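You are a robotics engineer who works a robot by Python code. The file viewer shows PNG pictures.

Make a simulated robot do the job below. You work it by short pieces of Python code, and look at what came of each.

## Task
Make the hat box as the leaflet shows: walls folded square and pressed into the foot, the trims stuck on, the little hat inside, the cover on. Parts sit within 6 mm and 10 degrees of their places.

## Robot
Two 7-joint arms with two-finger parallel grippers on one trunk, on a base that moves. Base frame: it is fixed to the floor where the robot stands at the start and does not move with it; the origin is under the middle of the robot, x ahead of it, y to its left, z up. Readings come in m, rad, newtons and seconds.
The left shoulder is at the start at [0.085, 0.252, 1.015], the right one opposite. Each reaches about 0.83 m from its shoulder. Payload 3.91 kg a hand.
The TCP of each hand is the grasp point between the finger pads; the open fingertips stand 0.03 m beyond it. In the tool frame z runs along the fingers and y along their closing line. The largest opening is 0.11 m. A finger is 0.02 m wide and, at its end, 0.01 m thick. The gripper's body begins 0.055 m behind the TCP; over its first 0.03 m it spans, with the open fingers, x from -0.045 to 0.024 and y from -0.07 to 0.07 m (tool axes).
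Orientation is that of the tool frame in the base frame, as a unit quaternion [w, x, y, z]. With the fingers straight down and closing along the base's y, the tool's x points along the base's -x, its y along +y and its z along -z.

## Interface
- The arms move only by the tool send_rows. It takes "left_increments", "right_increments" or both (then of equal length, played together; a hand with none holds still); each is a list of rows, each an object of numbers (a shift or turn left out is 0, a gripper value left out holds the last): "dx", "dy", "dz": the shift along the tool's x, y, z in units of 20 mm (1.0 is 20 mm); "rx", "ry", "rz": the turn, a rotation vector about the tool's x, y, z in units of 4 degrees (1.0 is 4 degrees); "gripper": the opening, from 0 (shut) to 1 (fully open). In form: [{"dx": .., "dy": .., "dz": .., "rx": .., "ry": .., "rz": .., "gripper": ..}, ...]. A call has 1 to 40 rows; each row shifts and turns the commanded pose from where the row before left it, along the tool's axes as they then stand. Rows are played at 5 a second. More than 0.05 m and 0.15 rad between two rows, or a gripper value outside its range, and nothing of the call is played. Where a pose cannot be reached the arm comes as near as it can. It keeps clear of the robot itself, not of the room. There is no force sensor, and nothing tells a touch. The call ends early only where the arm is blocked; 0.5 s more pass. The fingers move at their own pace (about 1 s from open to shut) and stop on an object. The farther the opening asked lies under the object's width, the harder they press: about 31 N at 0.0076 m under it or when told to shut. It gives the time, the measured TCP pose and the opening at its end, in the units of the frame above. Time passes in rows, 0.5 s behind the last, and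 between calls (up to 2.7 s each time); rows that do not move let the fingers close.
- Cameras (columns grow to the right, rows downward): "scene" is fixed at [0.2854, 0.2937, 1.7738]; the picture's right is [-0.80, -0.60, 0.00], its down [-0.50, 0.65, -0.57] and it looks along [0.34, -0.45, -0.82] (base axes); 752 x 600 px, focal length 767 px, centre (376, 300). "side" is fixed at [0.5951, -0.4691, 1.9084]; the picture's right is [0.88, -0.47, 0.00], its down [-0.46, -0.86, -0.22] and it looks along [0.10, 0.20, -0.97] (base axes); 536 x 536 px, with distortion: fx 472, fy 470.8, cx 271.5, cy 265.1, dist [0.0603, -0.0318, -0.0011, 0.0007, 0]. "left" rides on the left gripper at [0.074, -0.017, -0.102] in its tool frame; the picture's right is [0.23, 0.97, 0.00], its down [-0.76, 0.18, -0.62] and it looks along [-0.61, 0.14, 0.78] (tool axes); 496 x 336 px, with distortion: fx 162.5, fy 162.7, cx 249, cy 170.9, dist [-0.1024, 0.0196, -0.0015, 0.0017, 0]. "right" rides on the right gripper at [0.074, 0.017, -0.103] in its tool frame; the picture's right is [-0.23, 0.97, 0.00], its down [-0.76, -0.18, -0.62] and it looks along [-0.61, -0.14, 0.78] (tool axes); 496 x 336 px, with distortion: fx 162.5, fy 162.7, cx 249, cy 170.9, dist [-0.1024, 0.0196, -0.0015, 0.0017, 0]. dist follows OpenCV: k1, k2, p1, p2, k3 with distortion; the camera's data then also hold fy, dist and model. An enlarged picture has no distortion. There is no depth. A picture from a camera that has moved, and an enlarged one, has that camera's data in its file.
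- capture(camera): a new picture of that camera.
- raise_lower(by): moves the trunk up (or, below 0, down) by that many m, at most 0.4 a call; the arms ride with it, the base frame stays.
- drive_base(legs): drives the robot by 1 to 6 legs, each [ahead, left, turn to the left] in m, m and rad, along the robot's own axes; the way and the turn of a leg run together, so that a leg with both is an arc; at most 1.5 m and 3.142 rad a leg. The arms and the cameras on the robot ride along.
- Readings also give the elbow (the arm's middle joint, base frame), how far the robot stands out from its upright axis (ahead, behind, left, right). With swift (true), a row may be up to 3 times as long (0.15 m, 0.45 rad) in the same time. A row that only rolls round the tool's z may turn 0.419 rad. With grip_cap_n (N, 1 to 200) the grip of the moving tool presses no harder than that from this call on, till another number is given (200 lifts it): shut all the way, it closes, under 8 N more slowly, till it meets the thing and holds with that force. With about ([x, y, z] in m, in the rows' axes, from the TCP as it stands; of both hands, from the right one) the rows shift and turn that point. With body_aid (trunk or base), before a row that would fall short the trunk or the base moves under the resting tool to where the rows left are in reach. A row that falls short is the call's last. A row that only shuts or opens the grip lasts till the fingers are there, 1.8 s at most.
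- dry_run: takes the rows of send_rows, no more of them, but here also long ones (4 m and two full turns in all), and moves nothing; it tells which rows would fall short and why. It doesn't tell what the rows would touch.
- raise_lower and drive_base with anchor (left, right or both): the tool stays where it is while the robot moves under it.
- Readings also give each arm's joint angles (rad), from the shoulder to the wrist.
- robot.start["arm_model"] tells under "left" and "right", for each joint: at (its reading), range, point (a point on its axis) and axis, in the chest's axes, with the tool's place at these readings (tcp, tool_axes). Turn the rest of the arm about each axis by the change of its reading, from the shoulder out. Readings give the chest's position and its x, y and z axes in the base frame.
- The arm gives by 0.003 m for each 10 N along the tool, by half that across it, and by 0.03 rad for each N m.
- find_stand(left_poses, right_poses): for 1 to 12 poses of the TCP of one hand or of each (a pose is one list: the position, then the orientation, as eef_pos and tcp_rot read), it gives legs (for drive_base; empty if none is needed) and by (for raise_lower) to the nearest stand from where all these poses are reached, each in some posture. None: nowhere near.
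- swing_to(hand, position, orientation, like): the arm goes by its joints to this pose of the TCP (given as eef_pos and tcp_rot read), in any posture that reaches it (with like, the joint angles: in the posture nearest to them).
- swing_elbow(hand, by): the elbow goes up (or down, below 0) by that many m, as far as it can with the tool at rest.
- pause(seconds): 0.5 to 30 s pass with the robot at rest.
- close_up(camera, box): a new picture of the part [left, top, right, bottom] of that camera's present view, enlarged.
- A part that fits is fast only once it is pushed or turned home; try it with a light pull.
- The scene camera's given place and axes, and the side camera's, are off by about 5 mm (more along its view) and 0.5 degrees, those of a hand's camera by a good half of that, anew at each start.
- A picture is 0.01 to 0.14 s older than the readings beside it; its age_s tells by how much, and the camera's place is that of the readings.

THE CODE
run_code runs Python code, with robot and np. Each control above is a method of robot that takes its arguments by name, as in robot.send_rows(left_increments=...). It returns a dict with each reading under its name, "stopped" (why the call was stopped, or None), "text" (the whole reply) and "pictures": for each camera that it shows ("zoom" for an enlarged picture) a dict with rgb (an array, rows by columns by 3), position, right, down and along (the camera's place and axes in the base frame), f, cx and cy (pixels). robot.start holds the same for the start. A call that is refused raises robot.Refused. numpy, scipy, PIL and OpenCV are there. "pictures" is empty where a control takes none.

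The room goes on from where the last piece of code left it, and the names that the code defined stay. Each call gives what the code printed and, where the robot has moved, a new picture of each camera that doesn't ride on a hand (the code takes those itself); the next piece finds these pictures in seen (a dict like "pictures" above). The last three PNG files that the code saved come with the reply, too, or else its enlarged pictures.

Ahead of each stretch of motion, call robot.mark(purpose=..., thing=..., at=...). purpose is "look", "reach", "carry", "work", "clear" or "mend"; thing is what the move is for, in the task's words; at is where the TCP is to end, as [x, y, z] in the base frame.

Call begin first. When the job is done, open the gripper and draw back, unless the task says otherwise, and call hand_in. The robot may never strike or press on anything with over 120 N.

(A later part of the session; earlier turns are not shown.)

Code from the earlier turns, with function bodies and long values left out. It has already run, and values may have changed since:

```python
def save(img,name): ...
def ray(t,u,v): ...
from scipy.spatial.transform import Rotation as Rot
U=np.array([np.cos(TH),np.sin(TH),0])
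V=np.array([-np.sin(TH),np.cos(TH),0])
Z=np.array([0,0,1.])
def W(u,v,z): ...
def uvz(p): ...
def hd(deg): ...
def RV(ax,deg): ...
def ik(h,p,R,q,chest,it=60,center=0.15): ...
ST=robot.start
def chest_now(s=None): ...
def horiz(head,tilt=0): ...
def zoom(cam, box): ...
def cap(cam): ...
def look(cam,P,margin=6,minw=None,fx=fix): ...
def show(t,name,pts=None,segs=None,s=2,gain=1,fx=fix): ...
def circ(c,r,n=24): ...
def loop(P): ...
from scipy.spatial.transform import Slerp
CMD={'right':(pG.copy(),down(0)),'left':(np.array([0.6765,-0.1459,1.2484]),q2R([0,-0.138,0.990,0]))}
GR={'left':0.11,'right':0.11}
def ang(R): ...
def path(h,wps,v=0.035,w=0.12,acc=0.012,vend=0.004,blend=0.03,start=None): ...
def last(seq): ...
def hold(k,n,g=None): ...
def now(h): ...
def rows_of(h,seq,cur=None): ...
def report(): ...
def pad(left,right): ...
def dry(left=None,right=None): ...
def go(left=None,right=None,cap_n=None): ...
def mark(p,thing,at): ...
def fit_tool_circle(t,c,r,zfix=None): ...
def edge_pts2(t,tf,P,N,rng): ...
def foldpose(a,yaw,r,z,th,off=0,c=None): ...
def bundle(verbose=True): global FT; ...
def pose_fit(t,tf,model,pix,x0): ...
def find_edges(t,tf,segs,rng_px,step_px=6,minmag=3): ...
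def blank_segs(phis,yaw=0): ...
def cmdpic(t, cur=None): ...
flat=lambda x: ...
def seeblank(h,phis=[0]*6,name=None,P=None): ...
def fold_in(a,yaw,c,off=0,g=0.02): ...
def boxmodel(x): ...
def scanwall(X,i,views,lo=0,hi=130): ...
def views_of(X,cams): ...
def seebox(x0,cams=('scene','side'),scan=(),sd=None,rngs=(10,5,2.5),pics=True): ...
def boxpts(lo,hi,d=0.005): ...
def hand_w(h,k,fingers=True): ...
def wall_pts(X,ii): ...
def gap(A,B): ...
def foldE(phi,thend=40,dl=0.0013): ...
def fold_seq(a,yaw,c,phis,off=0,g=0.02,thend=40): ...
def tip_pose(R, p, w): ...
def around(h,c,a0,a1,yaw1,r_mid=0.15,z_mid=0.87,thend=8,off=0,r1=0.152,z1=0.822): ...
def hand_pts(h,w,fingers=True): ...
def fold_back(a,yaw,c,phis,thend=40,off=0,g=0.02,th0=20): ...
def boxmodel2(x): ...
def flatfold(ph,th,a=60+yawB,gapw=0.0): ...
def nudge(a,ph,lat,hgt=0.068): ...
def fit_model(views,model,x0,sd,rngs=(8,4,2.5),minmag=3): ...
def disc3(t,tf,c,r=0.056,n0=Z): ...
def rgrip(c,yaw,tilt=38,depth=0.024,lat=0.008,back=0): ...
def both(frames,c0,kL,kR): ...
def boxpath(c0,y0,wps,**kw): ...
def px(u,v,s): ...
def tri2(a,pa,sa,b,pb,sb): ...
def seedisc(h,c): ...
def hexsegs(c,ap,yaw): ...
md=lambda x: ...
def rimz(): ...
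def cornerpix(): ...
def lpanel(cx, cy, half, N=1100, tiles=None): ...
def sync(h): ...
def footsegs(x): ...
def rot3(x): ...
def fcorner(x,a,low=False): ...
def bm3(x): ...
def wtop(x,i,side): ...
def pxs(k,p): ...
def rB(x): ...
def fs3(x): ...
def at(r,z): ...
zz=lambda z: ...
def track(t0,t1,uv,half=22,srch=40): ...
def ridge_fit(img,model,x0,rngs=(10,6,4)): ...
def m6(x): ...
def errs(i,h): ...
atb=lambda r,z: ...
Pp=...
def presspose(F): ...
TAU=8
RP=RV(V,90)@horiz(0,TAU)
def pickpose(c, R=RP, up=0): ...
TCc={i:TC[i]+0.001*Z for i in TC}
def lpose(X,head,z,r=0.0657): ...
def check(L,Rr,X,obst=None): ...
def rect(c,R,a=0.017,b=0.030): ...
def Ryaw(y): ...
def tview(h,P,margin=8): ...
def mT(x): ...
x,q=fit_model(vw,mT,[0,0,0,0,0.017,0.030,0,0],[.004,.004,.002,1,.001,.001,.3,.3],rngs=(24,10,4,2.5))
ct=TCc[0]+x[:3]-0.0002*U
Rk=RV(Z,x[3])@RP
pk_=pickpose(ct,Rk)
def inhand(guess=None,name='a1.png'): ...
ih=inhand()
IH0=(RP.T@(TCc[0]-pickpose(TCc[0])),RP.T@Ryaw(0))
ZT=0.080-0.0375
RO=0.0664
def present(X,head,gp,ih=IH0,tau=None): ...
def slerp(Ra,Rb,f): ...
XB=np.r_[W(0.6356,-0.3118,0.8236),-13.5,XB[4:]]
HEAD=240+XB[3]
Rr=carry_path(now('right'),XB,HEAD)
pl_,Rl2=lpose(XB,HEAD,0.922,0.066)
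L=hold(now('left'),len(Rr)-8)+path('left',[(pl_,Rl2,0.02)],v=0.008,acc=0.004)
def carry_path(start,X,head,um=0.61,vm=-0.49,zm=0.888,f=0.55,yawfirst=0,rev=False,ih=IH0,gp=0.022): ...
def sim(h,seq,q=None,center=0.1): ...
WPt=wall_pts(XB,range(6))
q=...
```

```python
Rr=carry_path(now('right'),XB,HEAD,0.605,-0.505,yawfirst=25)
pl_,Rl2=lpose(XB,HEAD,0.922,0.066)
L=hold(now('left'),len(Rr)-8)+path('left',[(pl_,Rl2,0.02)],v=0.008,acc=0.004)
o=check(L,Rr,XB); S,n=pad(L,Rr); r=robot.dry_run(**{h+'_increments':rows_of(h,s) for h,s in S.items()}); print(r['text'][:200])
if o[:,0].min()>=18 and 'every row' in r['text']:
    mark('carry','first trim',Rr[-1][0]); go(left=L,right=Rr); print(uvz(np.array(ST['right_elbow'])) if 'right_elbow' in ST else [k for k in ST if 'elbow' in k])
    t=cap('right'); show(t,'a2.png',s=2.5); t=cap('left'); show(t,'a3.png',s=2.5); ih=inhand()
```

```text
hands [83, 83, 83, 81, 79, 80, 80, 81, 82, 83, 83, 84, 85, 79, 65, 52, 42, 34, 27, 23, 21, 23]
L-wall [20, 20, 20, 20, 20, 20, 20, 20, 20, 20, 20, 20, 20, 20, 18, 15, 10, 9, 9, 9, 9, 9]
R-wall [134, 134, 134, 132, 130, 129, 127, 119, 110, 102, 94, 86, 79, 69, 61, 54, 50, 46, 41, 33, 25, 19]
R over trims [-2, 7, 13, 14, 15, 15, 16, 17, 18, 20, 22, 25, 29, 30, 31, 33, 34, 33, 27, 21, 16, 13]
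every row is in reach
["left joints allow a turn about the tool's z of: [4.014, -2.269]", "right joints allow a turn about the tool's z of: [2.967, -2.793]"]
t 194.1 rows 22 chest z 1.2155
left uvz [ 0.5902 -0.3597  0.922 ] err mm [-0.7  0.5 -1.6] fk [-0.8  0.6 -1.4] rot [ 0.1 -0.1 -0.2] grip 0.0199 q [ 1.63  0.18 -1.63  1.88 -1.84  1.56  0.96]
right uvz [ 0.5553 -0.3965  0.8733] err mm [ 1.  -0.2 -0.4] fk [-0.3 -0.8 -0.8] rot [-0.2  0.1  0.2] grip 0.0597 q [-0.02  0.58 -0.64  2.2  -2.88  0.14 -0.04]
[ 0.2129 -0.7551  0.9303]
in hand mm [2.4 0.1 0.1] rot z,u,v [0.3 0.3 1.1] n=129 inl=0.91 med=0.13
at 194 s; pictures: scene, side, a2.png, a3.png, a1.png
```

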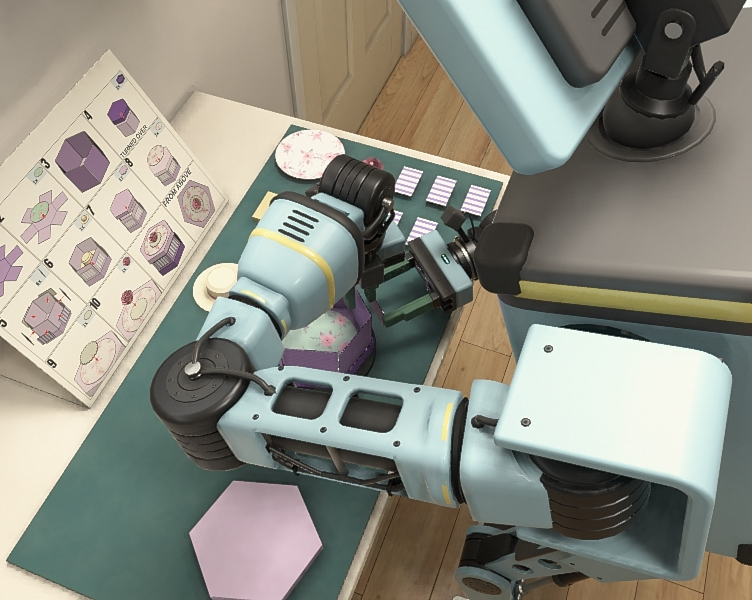

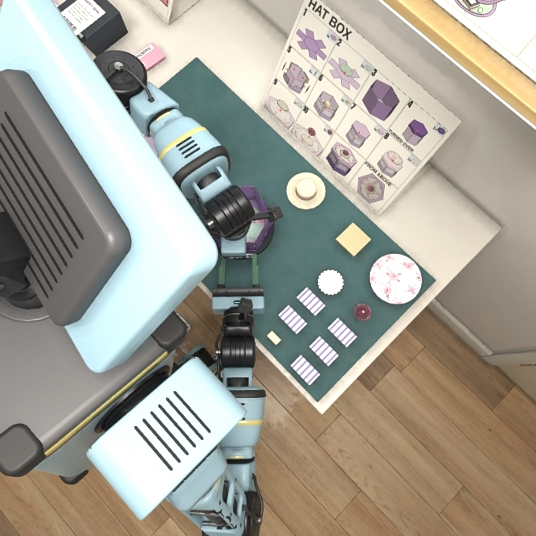

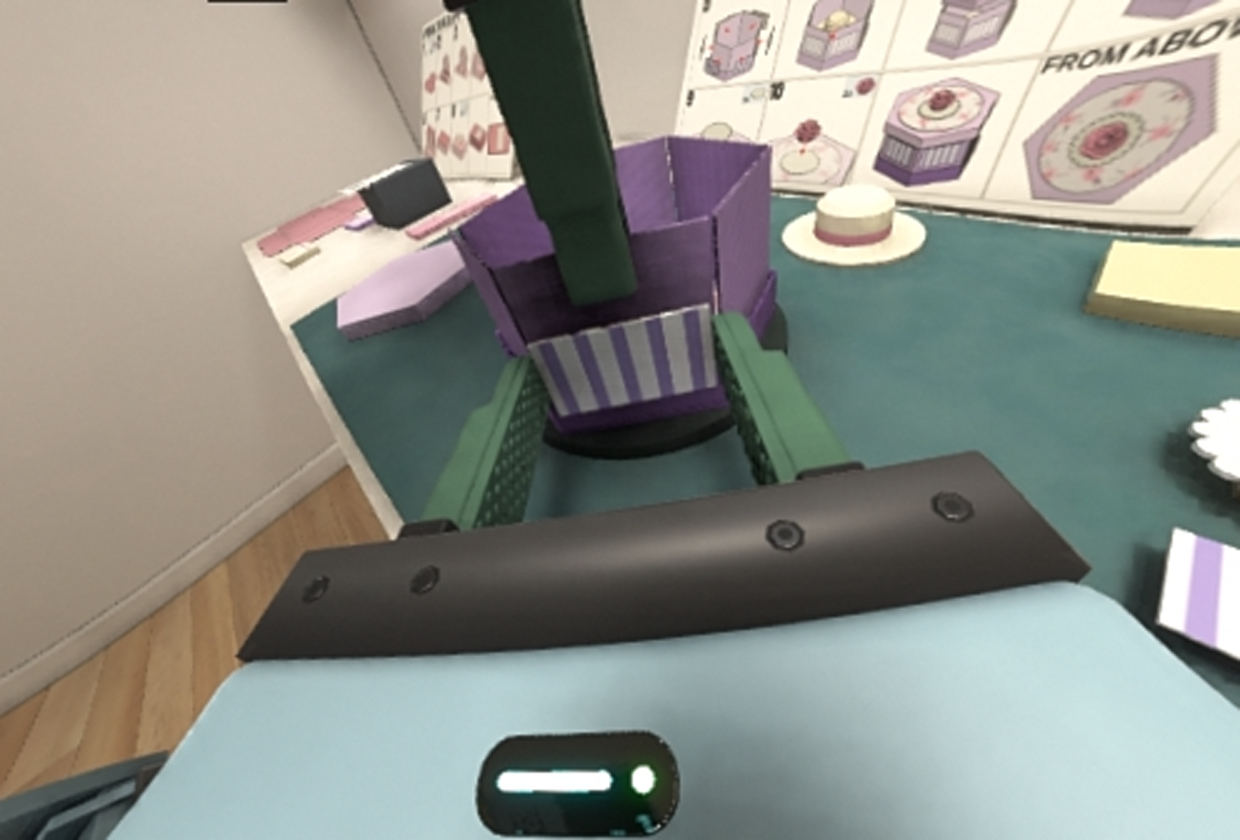

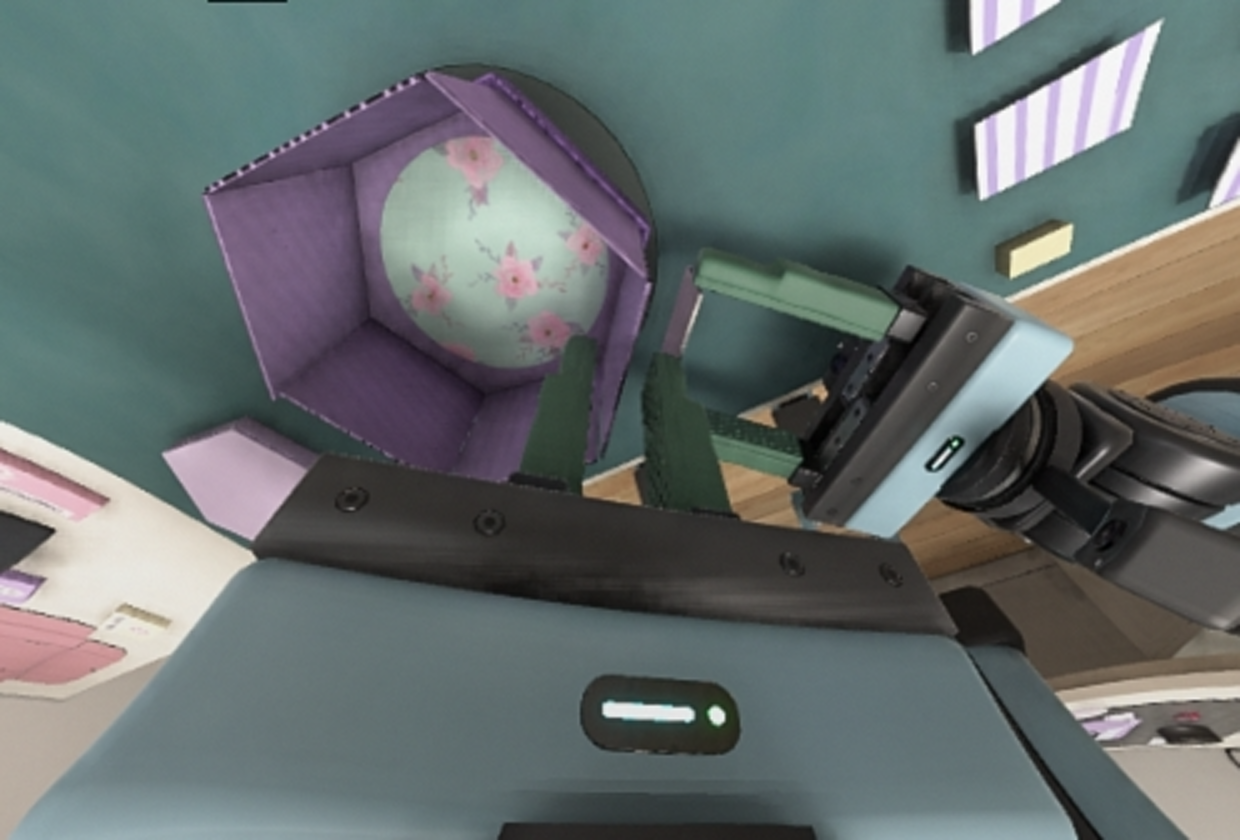

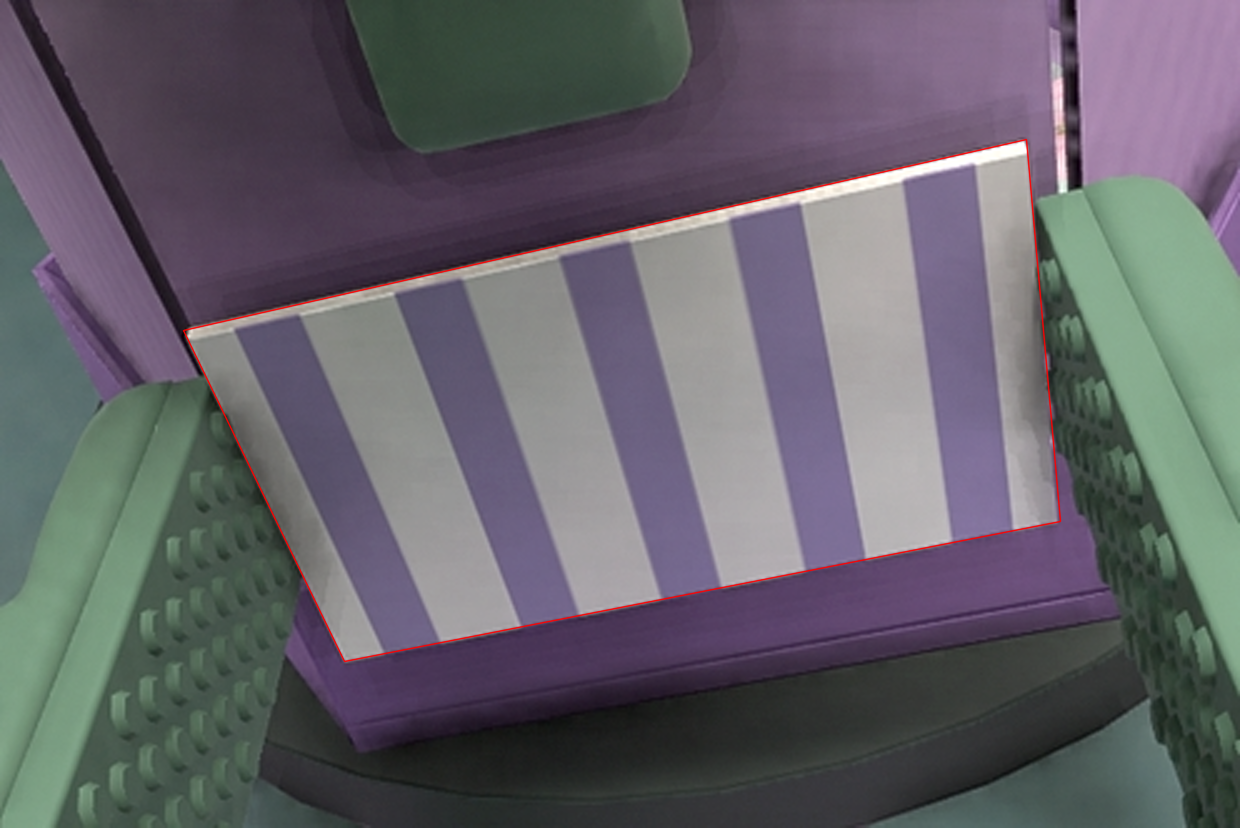

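```python
TT=0.0018
def trimsil(c,R):   # silhouette as seen from above and in front: top edge belongs to the back face
    S=rect(c,R); S[0]=S[0]-TT*R[:,2]; return S
def inhand(name='a1.png',rngs=(10,5,3)):
    p,R=CMD['right']; Rt0=R@RP.T; c0_=p+R@IH0[0]
    f=lambda x:(c0_+Rt0@(x[0]*U+x[1]*V+x[2]*Z),Rt0@rot3(x[4:6])@Ryaw(x[3])); m=lambda x:trimsil(*f(x))
    v=tview('right',m(np.zeros(6)).reshape(-1,3),margin=14)
    x,q=fit_model([v],m,np.array([.001,0,0,0,0,0]),[.002,.001,.002,2,2,2],rngs=(16,)+rngs)
    print('in hand mm',(x[:3]*1000).round(1),'rot z,u,v',x[3:].round(1),q)
    if name: show(v[0],name,segs=list(m(x)),fx=lambda _:v[1],s=2.5,gain=1.2)
    cw,Rw=f(x); return R.T@(cw-p),R.T@Rw
ih=inhand(None)
def wallface(x,i):   # outer face of wall i (x = boxmodel vector)
    S=boxmodel(x)[3*i:3*i+3]; return S+0.0015*hd(60*i+x[3])
def frontmodel(x,i=4):
    S=list(wallface(x,i)); S[0]=np.array([S[0][0]+0.6*(S[0][1]-S[0][0]),S[0][1]]); S[2]=np.array([S[2][0],S[2][0]+0.4*(S[2][1]-S[2][0])])
    B=boxmodel(x); S[1]=B[3*i+1]
    return np.array(S+[B[3*j+1] for j in range(6) if j!=i])
v=tview('right',boxmodel(XB).reshape(-1,3),margin=8)
xr_,q=fit_model([v],frontmodel,XB,[.002,.002,.0015,1]+[1]*6,rngs=(8,4,2.5)); print('right cam: box',uvz(xr_[:3]),xr_[3:].round(1),q)
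show(v[0],'a1.png',segs=list(frontmodel(xr_)),fx=lambda _:v[1],s=2.5,gain=1.5)
XBl=seebox(XB,cams=('left',),sd=[.003,.003,.001,2]+[2]*6,rngs=(6,4,2.5),pics=False)
p,R=CMD['right']; cw,Rw=p+R@ih[0],R@ih[1]
v=tview('left',np.vstack([rect(cw,Rw).reshape(-1,3),wallface(XBl,4).reshape(-1,3)]))
show(v[0],'a2.png',segs=list(rect(cw-TT*Rw[:,2],Rw))+[rect(cw,Rw)[0]]+list(wallface(XBl,4)),fx=lambda _:v[1],s=2.5,gain=1.5)
print('trim centre',uvz(cw),'radial',(cw-XBl[:3])@hd(HEAD),'lat',(cw-XBl[:3])@hd(HEAD+90))
```

```text
in hand mm [ 1.5  0.  -0.1] rot z,u,v [-0.1  0.8 -1.2] n=127 inl=0.91 med=0.10
right cam: box [ 0.6311 -0.3159  0.8257] [-13.7  91.9  91.5  94.9  90.3  89.1  91. ] n=110 inl=0.92 med=0.19
('left',) box [ 0.6359 -0.3111  0.8232] yaw -13.4 walls [90.7 90.1 93.9 87.8 87.9 89. ] n=240 inl=0.67 med=0.26
trim centre [ 0.5741 -0.3766  0.8676] radial 0.0900616779243996 lat 0.00017442519209658717
at 194 s; pictures: a1.png, a2.png
```

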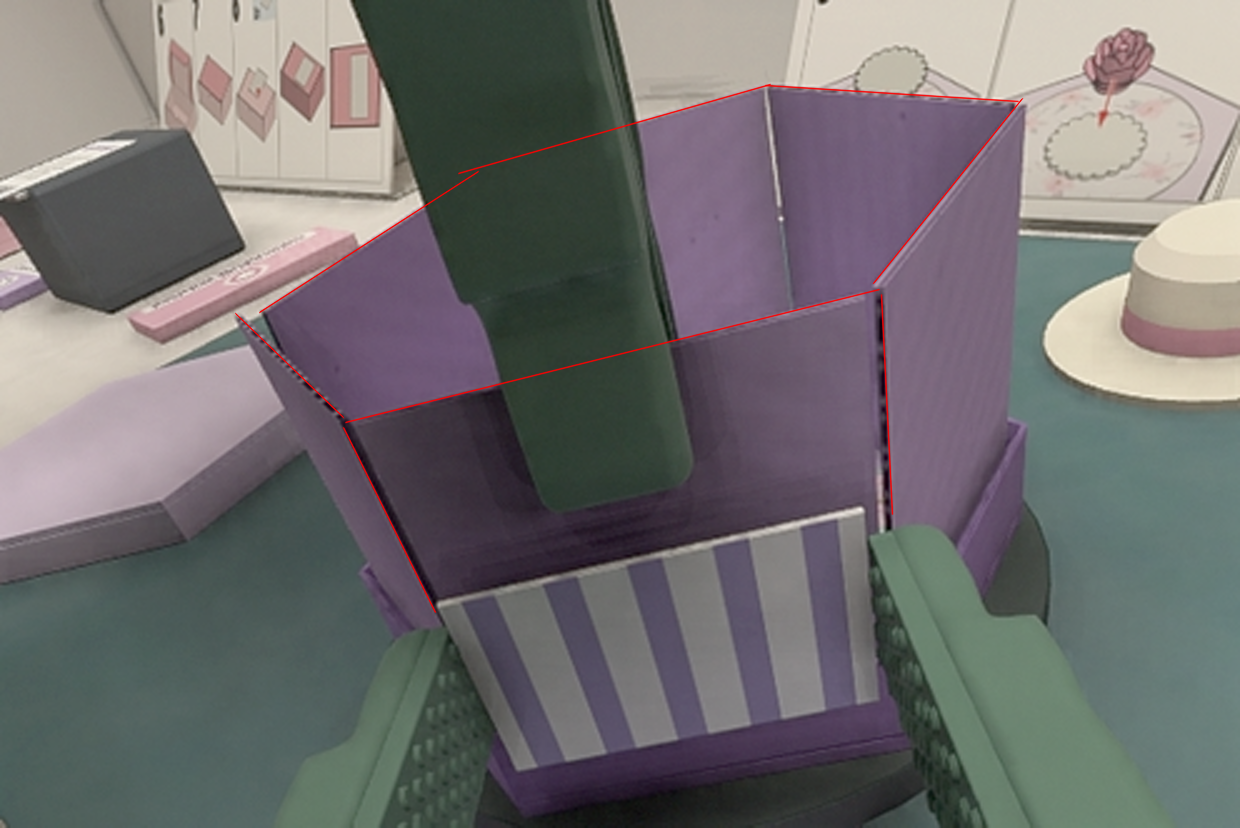

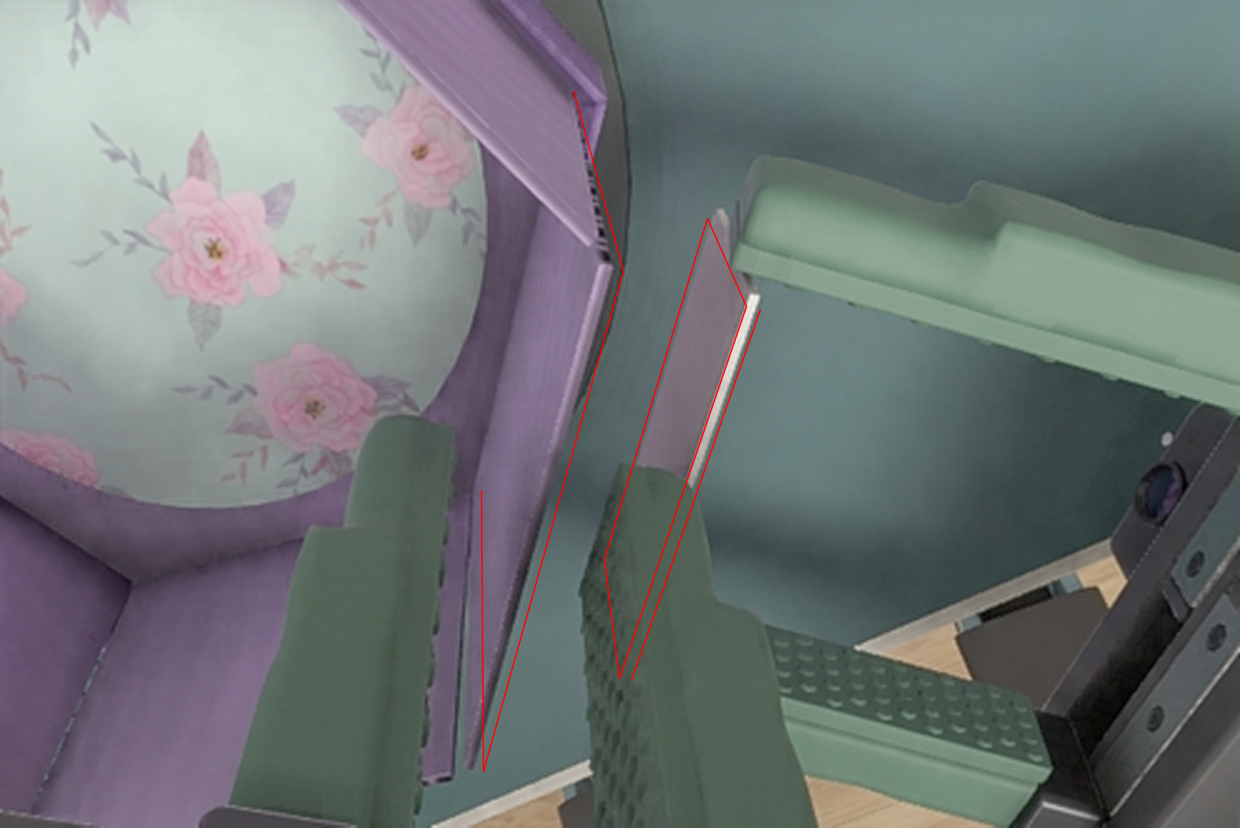

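```python
XB=np.r_[XBl[:4],[90]*6]; HEAD=240+XB[3]; ih=(ih[0],IH0[1])
def stick_rows(X,head,ih):
    p,R=CMD['right']; n=hd(head)
    tgt=X[:3]+(0.0677+TT)*n+ZT*Z; Rn_=present(X,head,0)[1]; pt=tgt-Rn_@ih[0]
    Rr=path('right',[(pt,Rn_,GR['right'])],v=0.008,acc=0.005,vend=0.002)
    pl_,Rl2=lpose(X,head,X[2]+ZT-0.010+0.03,0.0665)
    L=hold(now('left'),len(Rr)-1)+path('left',[(pl_,Rl2,0.018)],v=0.014,acc=0.010,vend=0.004)
    L+=[(pl_,Rl2,0.011),(pl_,Rl2,0.007)]+hold((pl_,Rl2,0.0),3)
    return L,Rr
L,Rr=stick_rows(XB,HEAD,ih); o=check(L,Rr,XB); print(uvz(Rr[-1][0]-CMD['right'][0]))
mark('work','first trim',Rr[-1][0]); go(left=L,right=Rr)
t=zoom('right',[170,60,170+170,60+130]); show(t,'a1.png',s=2.5,gain=1.4)
t=zoom('left',[200,70,200+130,70+130]); show(t,'a2.png',s=2.5,gain=1.4)
```

```text
hands [22, 22, 22, 19, 19, 18, 18, 17, 18, 17, 17, 17]
L-wall [8, 8, 8, 8, 8, 8, 8, 4, 2, 2, 2, 2]
R-wall [18, 13, 6, 2, 2, 2, 2, 2, 2, 2, 2, 2]
R over trims [13, 13, 12, 11, 11, 11, 11, 11, 11, 11, 11, 11]
[ 0.0142  0.0149 -0.0019]
["left joints allow a turn about the tool's z of: [4.014, -2.269]", "right joints allow a turn about the tool's z of: [2.618, -2.793]"]
t 197.1 rows 12 chest z 1.2154
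left uvz [ 0.5903 -0.3595  0.8857] err mm [-0.   1.6 -1.2] fk [-1.5  1.3 -1.5] rot [ 0.4 -0.2  0. ] grip 0.0017 q [ 1.58  0.18 -1.68  1.84 -1.91  1.51  0.94]
right uvz [ 0.5694 -0.3816  0.8713] err mm [ 0.5 -0.5 -0. ] fk [ 0.1 -2.  -0.9] rot [-0.2  0.2  0.1] grip 0.0595 q [ 0.01  0.51 -0.63  2.16 -2.7   0.18 -0.25]
at 197 s; pictures: scene, side, a1.png, a2.png
```

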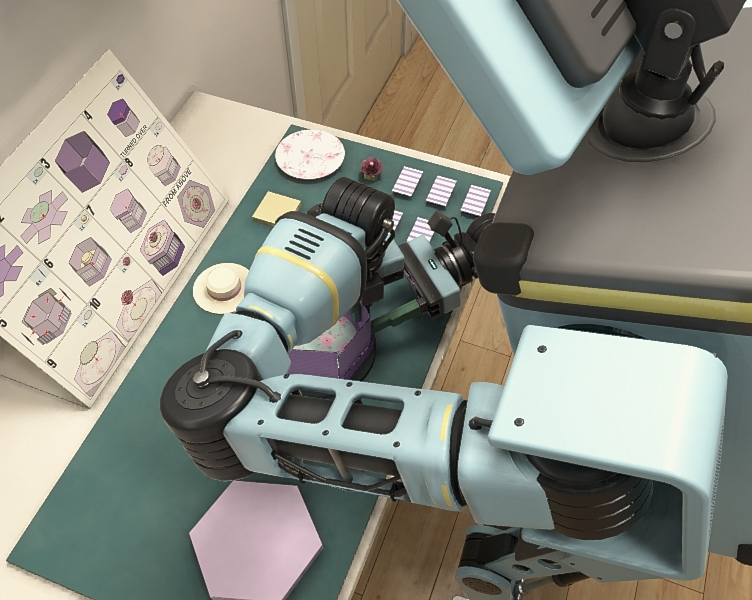

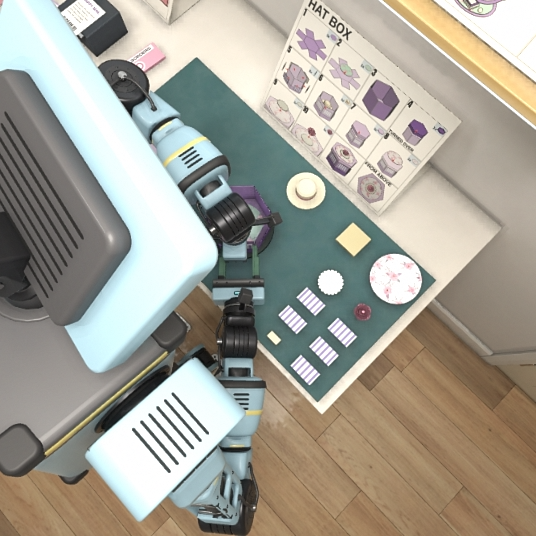

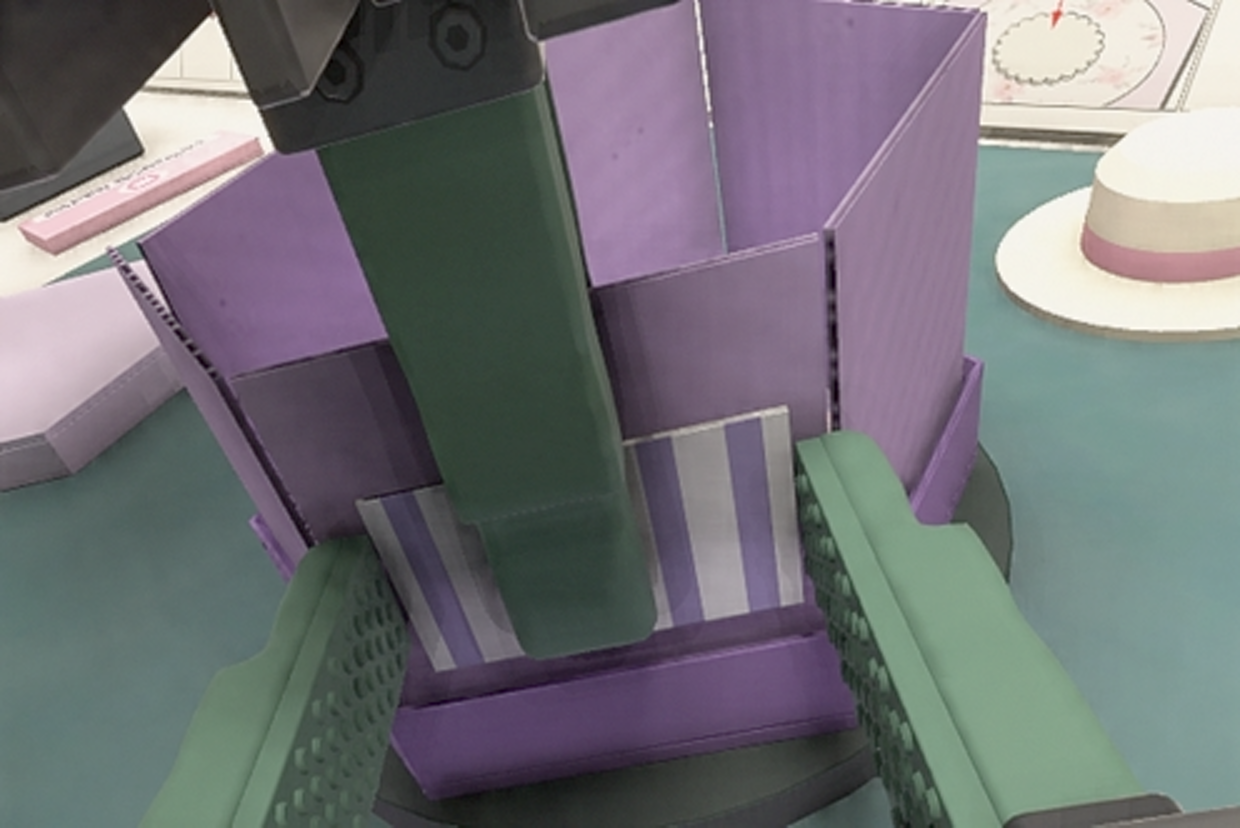

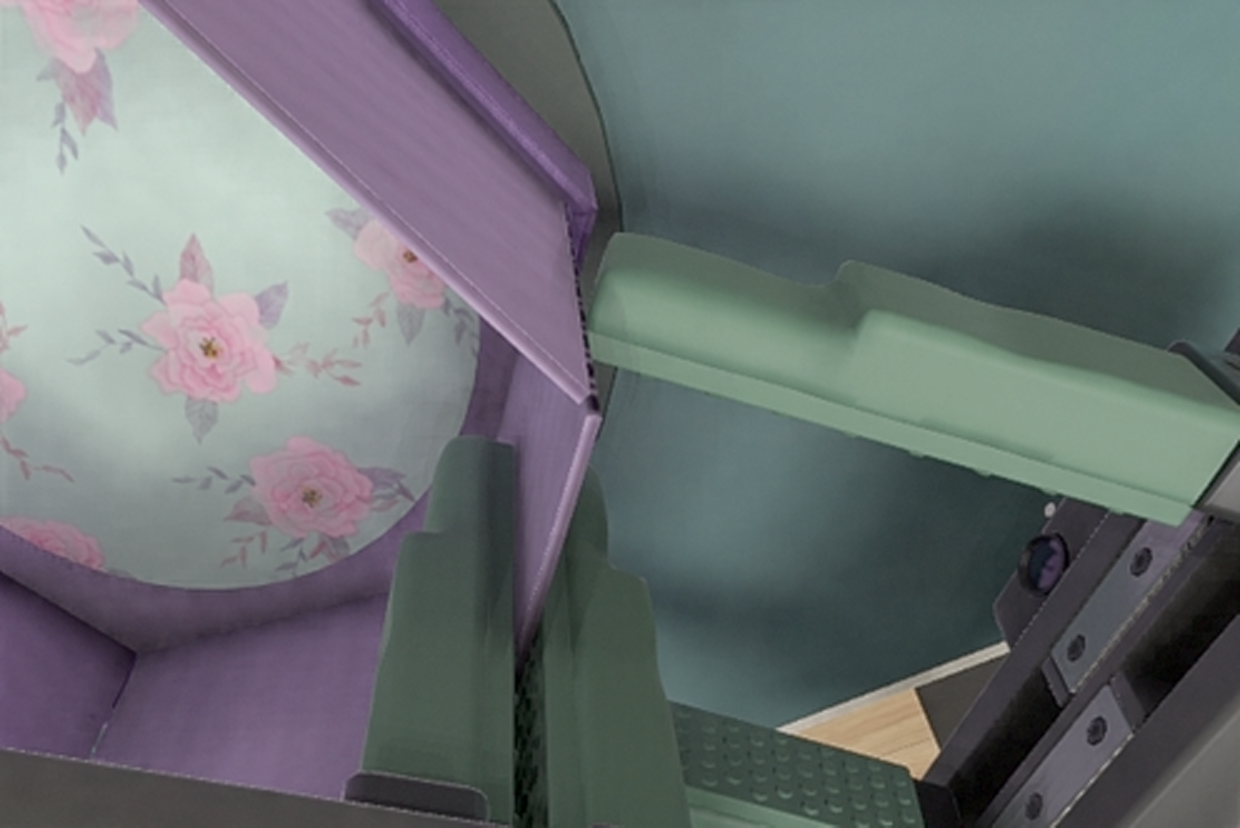

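```python
kr=now('right'); kl=now('left')
Rr=hold(kr,2,0.068)+path('right',[(kr[0]+0.022*hd(HEAD)+0.002*Z,kr[1],0.072)],v=0.012,acc=0.008,start=(kr[0],kr[1],0.068))
mark('clear','first trim',Rr[-1][0]); go(right=Rr)
ta=zoom('right',[190,60,190+130,60+110])
go(left=hold(kl,3,0.0065))
tb=zoom('right',[190,60,190+130,60+110])
save(np.vstack([show(ta,None,s=2,gain=1.4),show(tb,None,s=2,gain=1.4)]),'a1.png')
```

```text
["right joints allow a turn about the tool's z of: [2.618, -2.967]"]
t 199.0 rows 5 chest z 1.2151
left uvz [ 0.5903 -0.3595  0.8857] err mm [-0.9  0.1 -1.3] fk [-2.7 -0.4 -1.1] rot [ 0.3 -0.  -0.1] grip 0.0017 q [ 1.58  0.17 -1.68  1.85 -1.91  1.51  0.94]
right uvz [ 0.5543 -0.3975  0.8733] err mm [ 3.3 -0.8 -0.3] fk [ 1.1 -1.4 -0.8] rot [-0.2  0.2  0.1] grip 0.0723 q [-0.05  0.56 -0.6   2.2  -2.63  0.16 -0.31]
["left joints allow a turn about the tool's z of: [4.014, -2.269]"]
t 200.0 rows 3 chest z 1.2151
left uvz [ 0.5903 -0.3595  0.8857] err mm [-0.4  0.4 -1.3] fk [-1.5  0.5 -1.5] rot [ 0.3 -0.  -0.1] grip 0.0072 q [ 1.58  0.18 -1.68  1.84 -1.91  1.51  0.94]
right uvz [ 0.5543 -0.3975  0.8733] err mm [ 3.3 -0.6 -0.3] fk [ 1.7 -1.4 -0.3] rot [-0.2  0.2  0.1] grip 0.0723 q [-0.04  0.56 -0.6   2.2  -2.63  0.16 -0.31]
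at 200 s; pictures: scene, side, a1.png
```

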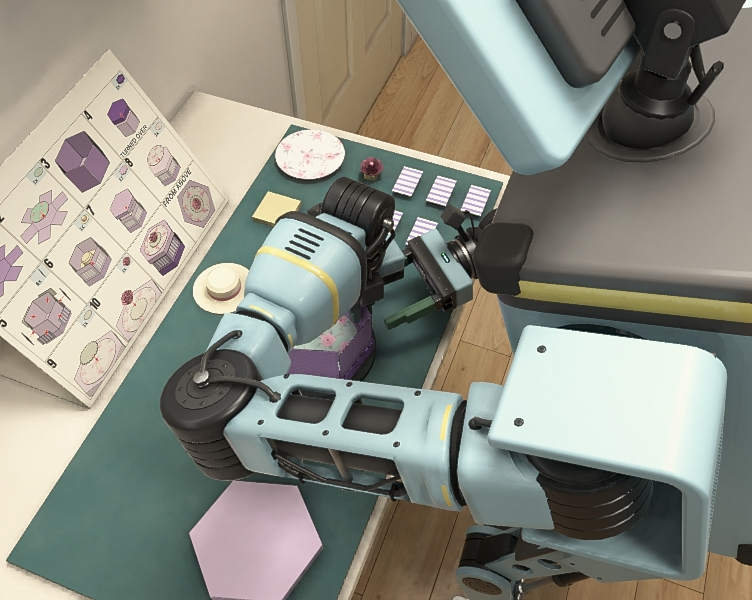

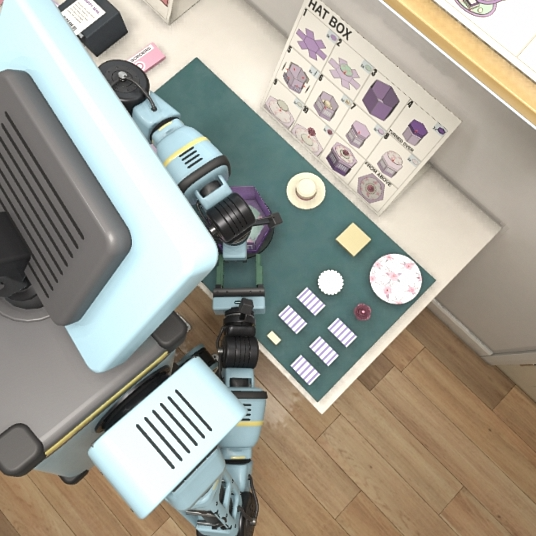

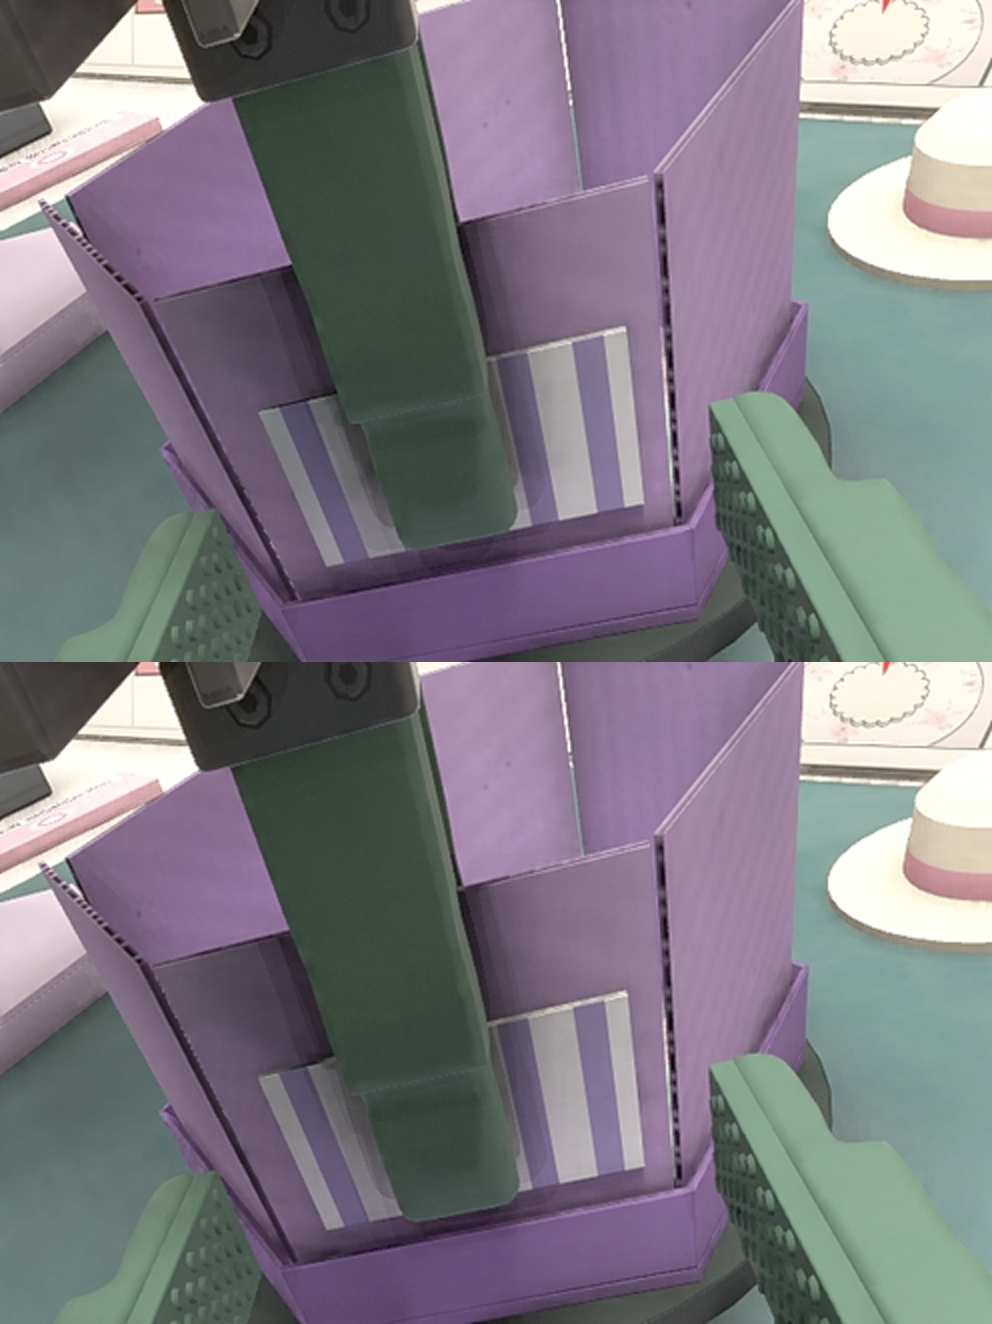

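```python
def onwall(tf,uv,r,X,head):
    n=hd(head); d=ray(tf,*uv); o=tf['position']; p=o+d*((X[:3]+r*n-o)@n)/(d@n); return np.array([(p-X[:3])@hd(head+90),p[2]-X[2]])*1000
tf=cmdpic(tb)
for nm,uv,r_ in (('wall TL',(153,968-662),0.0665),('wall TR',(648,846-662),0.0665),('TL',(260,1077-662),0.068),('TR',(626,996-662),0.068),('BL',(327,1230-662),0.068),('BR',(644,1167-662),0.068),('rim L',(285,1268-662),0.0694),('rim R',(695,1190-662),0.0694)):
    print(nm,onwall(tf,px(*uv,2),r_,XB,HEAD).round(1))
def back_path(start,c,um=0.605,vm=-0.505,zm=0.888,yawfirst=25):
    pH=pickpose(c,up=0.025); ps,Rs,g=start; Rm=RV(Z,yawfirst)@slerp(RP,Rs,0.55)
    wps=[(ps+0.018*hd(HEAD)+0.006*Z+0.010*hd(HEAD+90),slerp(Rm,Rs,0.85),0.072),(W(um,vm,zm),Rm,0.072),(pH+0.003*Z,slerp(RP,Rm,0.03),0.072),(pH,RP,0.072)]
    return path('right',wps,v=0.034,w=0.125,acc=0.009,blend=0.018,start=start)
def turn_rows(X,head,start,deg=-60,z_up=0.950):
    p,R,g=start; n=12; f=(1-np.cos(np.pi*np.arange(1,n+1)/n))/2; c=X[:3]
    L=[(c+RV(Z,deg*a)@(p-c),RV(Z,deg*a)@R,0.0) for a in f]
    L+=hold(L[-1],2,0.016)
    L+=path('left',[(np.r_[L[-1][0][:2],z_up],L[-1][1],0.02)],v=0.022,acc=0.012,vend=0.006,start=L[-1])
    pl_,Rl2=lpose(X,head,z_up,0.066)
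    L+=path('left',[(pl_,Rl2,0.02)],v=0.03,w=0.13,acc=0.012,start=L[-1])
    return L
dT=W(-0.0008,0.001,-0.001)
kl=now('left'); L=hold(kl,2,0.0)+turn_rows(XB,HEAD,kl)
Rr=back_path(now('right'),TCc[1]+dT)
o=check(L,Rr,XB); print(len(L),len(Rr)); dry(L,Rr)
```

```text
wall TL [-40.8  78.9]
wall TR [34.  78.7]
TL [-31.7  58.3]
TR [28.7 58. ]
BL [-31.7  24.4]
BR [28.7 24.3]
rim L [-42.4  18.3]
rim R [37.3 17.8]
hands [24, 24, 25, 28, 33, 50, 74, 81, 75, 76, 82, 86, 88, 91, 93, 96, 98, 100, 103, 102, 102, 100, 96, 93, 87, 80, 77, 77, 79, 83, 83, 80]
L-wall [2, 2, 1, 1, 1, 1, 1, 2, 1, 1, 1, 1, 1, 2, 7, 7, 7, 7, 8, 12, 19, 19, 18, 17, 17, 17, 17, 17, 17, 18, 19, 19]
R-wall [26, 32, 41, 46, 52, 58, 65, 75, 81, 86, 92, 98, 104, 109, 114, 117, 118, 119, 119, 118, 118, 118, 118, 118, 118, 118, 118, 118, 118, 118, 118, 118]
R over trims [16, 20, 27, 34, 34, 32, 30, 29, 26, 23, 21, 20, 19, 19, 20, 21, 21, 21, 21, 19, 19, 19, 19, 19, 19, 19, 19, 19, 19, 19, 19, 19]
32 20
every row is in reach
at 200 s; pictures: scene, side
```

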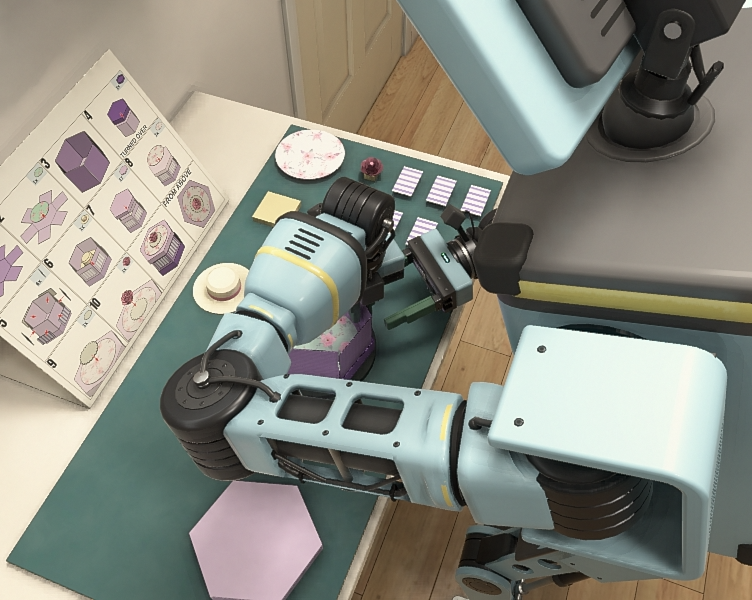

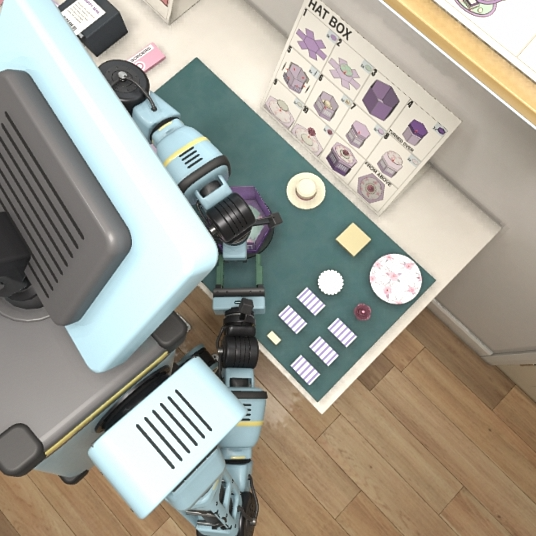

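```python
mark('reach','second trim; box turned to its next wall',Rr[-1][0]); go(left=L,right=Rr)
def seetrim(i,c,name='a1.png'):
    def m(x):
        R_=Ryaw(x[3]); return trimsil(c+x[:3],R_)
    v=tview('right',rect(c,Ryaw(0)).reshape(-1,3),margin=12)
    x,q=fit_model([v],m,np.zeros(4),[.003,.003,.002,1.5],rngs=(22,10,4,2.5)); print('trim',i,uvz(c+x[:3]),'d mm',(uvz(x[:3])*1000).round(1),'yaw',x[3].round(2),q)
    if name: show(v[0],name,segs=list(m(x)),fx=lambda _:v[1],s=1.5)
    return c+x[:3],x[3]
ct,yt=seetrim(1,TCc[1]+dT)
XBl=seebox(XB,cams=('left',),sd=[.003,.003,.001,2]+[2]*6,rngs=(12,6,4,2.5),pics=False)
t,tf=views_of(XBl,('left',))[0]; show(t,'a2.png',segs=list(boxmodel(XBl)),fx=lambda _:tf,s=2,gain=1.3)
t=look('scene',Pp); show(t,'a3.png',s=1.2,gain=1.3)
```

```text
["left joints allow a turn about the tool's z of: [4.014, -2.094]", "right joints allow a turn about the tool's z of: [1.92, -4.189]"]
t 206.8 rows 32 chest z 1.2145
left uvz [ 0.5906 -0.3591  0.95  ] err mm [-0.6 -0.1 -1.8] fk [-0.4  1.3 -2.3] rot [0.2 0.3 0. ] grip 0.0196 q [ 1.74  0.18 -1.64  1.9  -1.74  1.53  0.99]
right uvz [ 0.5719 -0.5611  0.873 ] err mm [2.3 0.7 0.7] fk [ 1.3  0.9 -0.3] rot [-0.3  0.  -0.1] grip 0.0723 q [ 0.83  0.79 -0.82  2.18 -2.08  1.9   1.06]
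trim 1 [ 0.5644 -0.561   0.8212] d mm [-0.3  0.1  0.5] yaw 0.04 n=129 inl=0.69 med=0.21
('left',) box [ 0.636  -0.3121  0.8253] yaw -13.1 walls [91.2 95.1 89.8 89.8 90.4 91. ] n=229 inl=0.72 med=0.30
at 207 s; pictures: scene, side, a1.png, a2.png, a3.png
```

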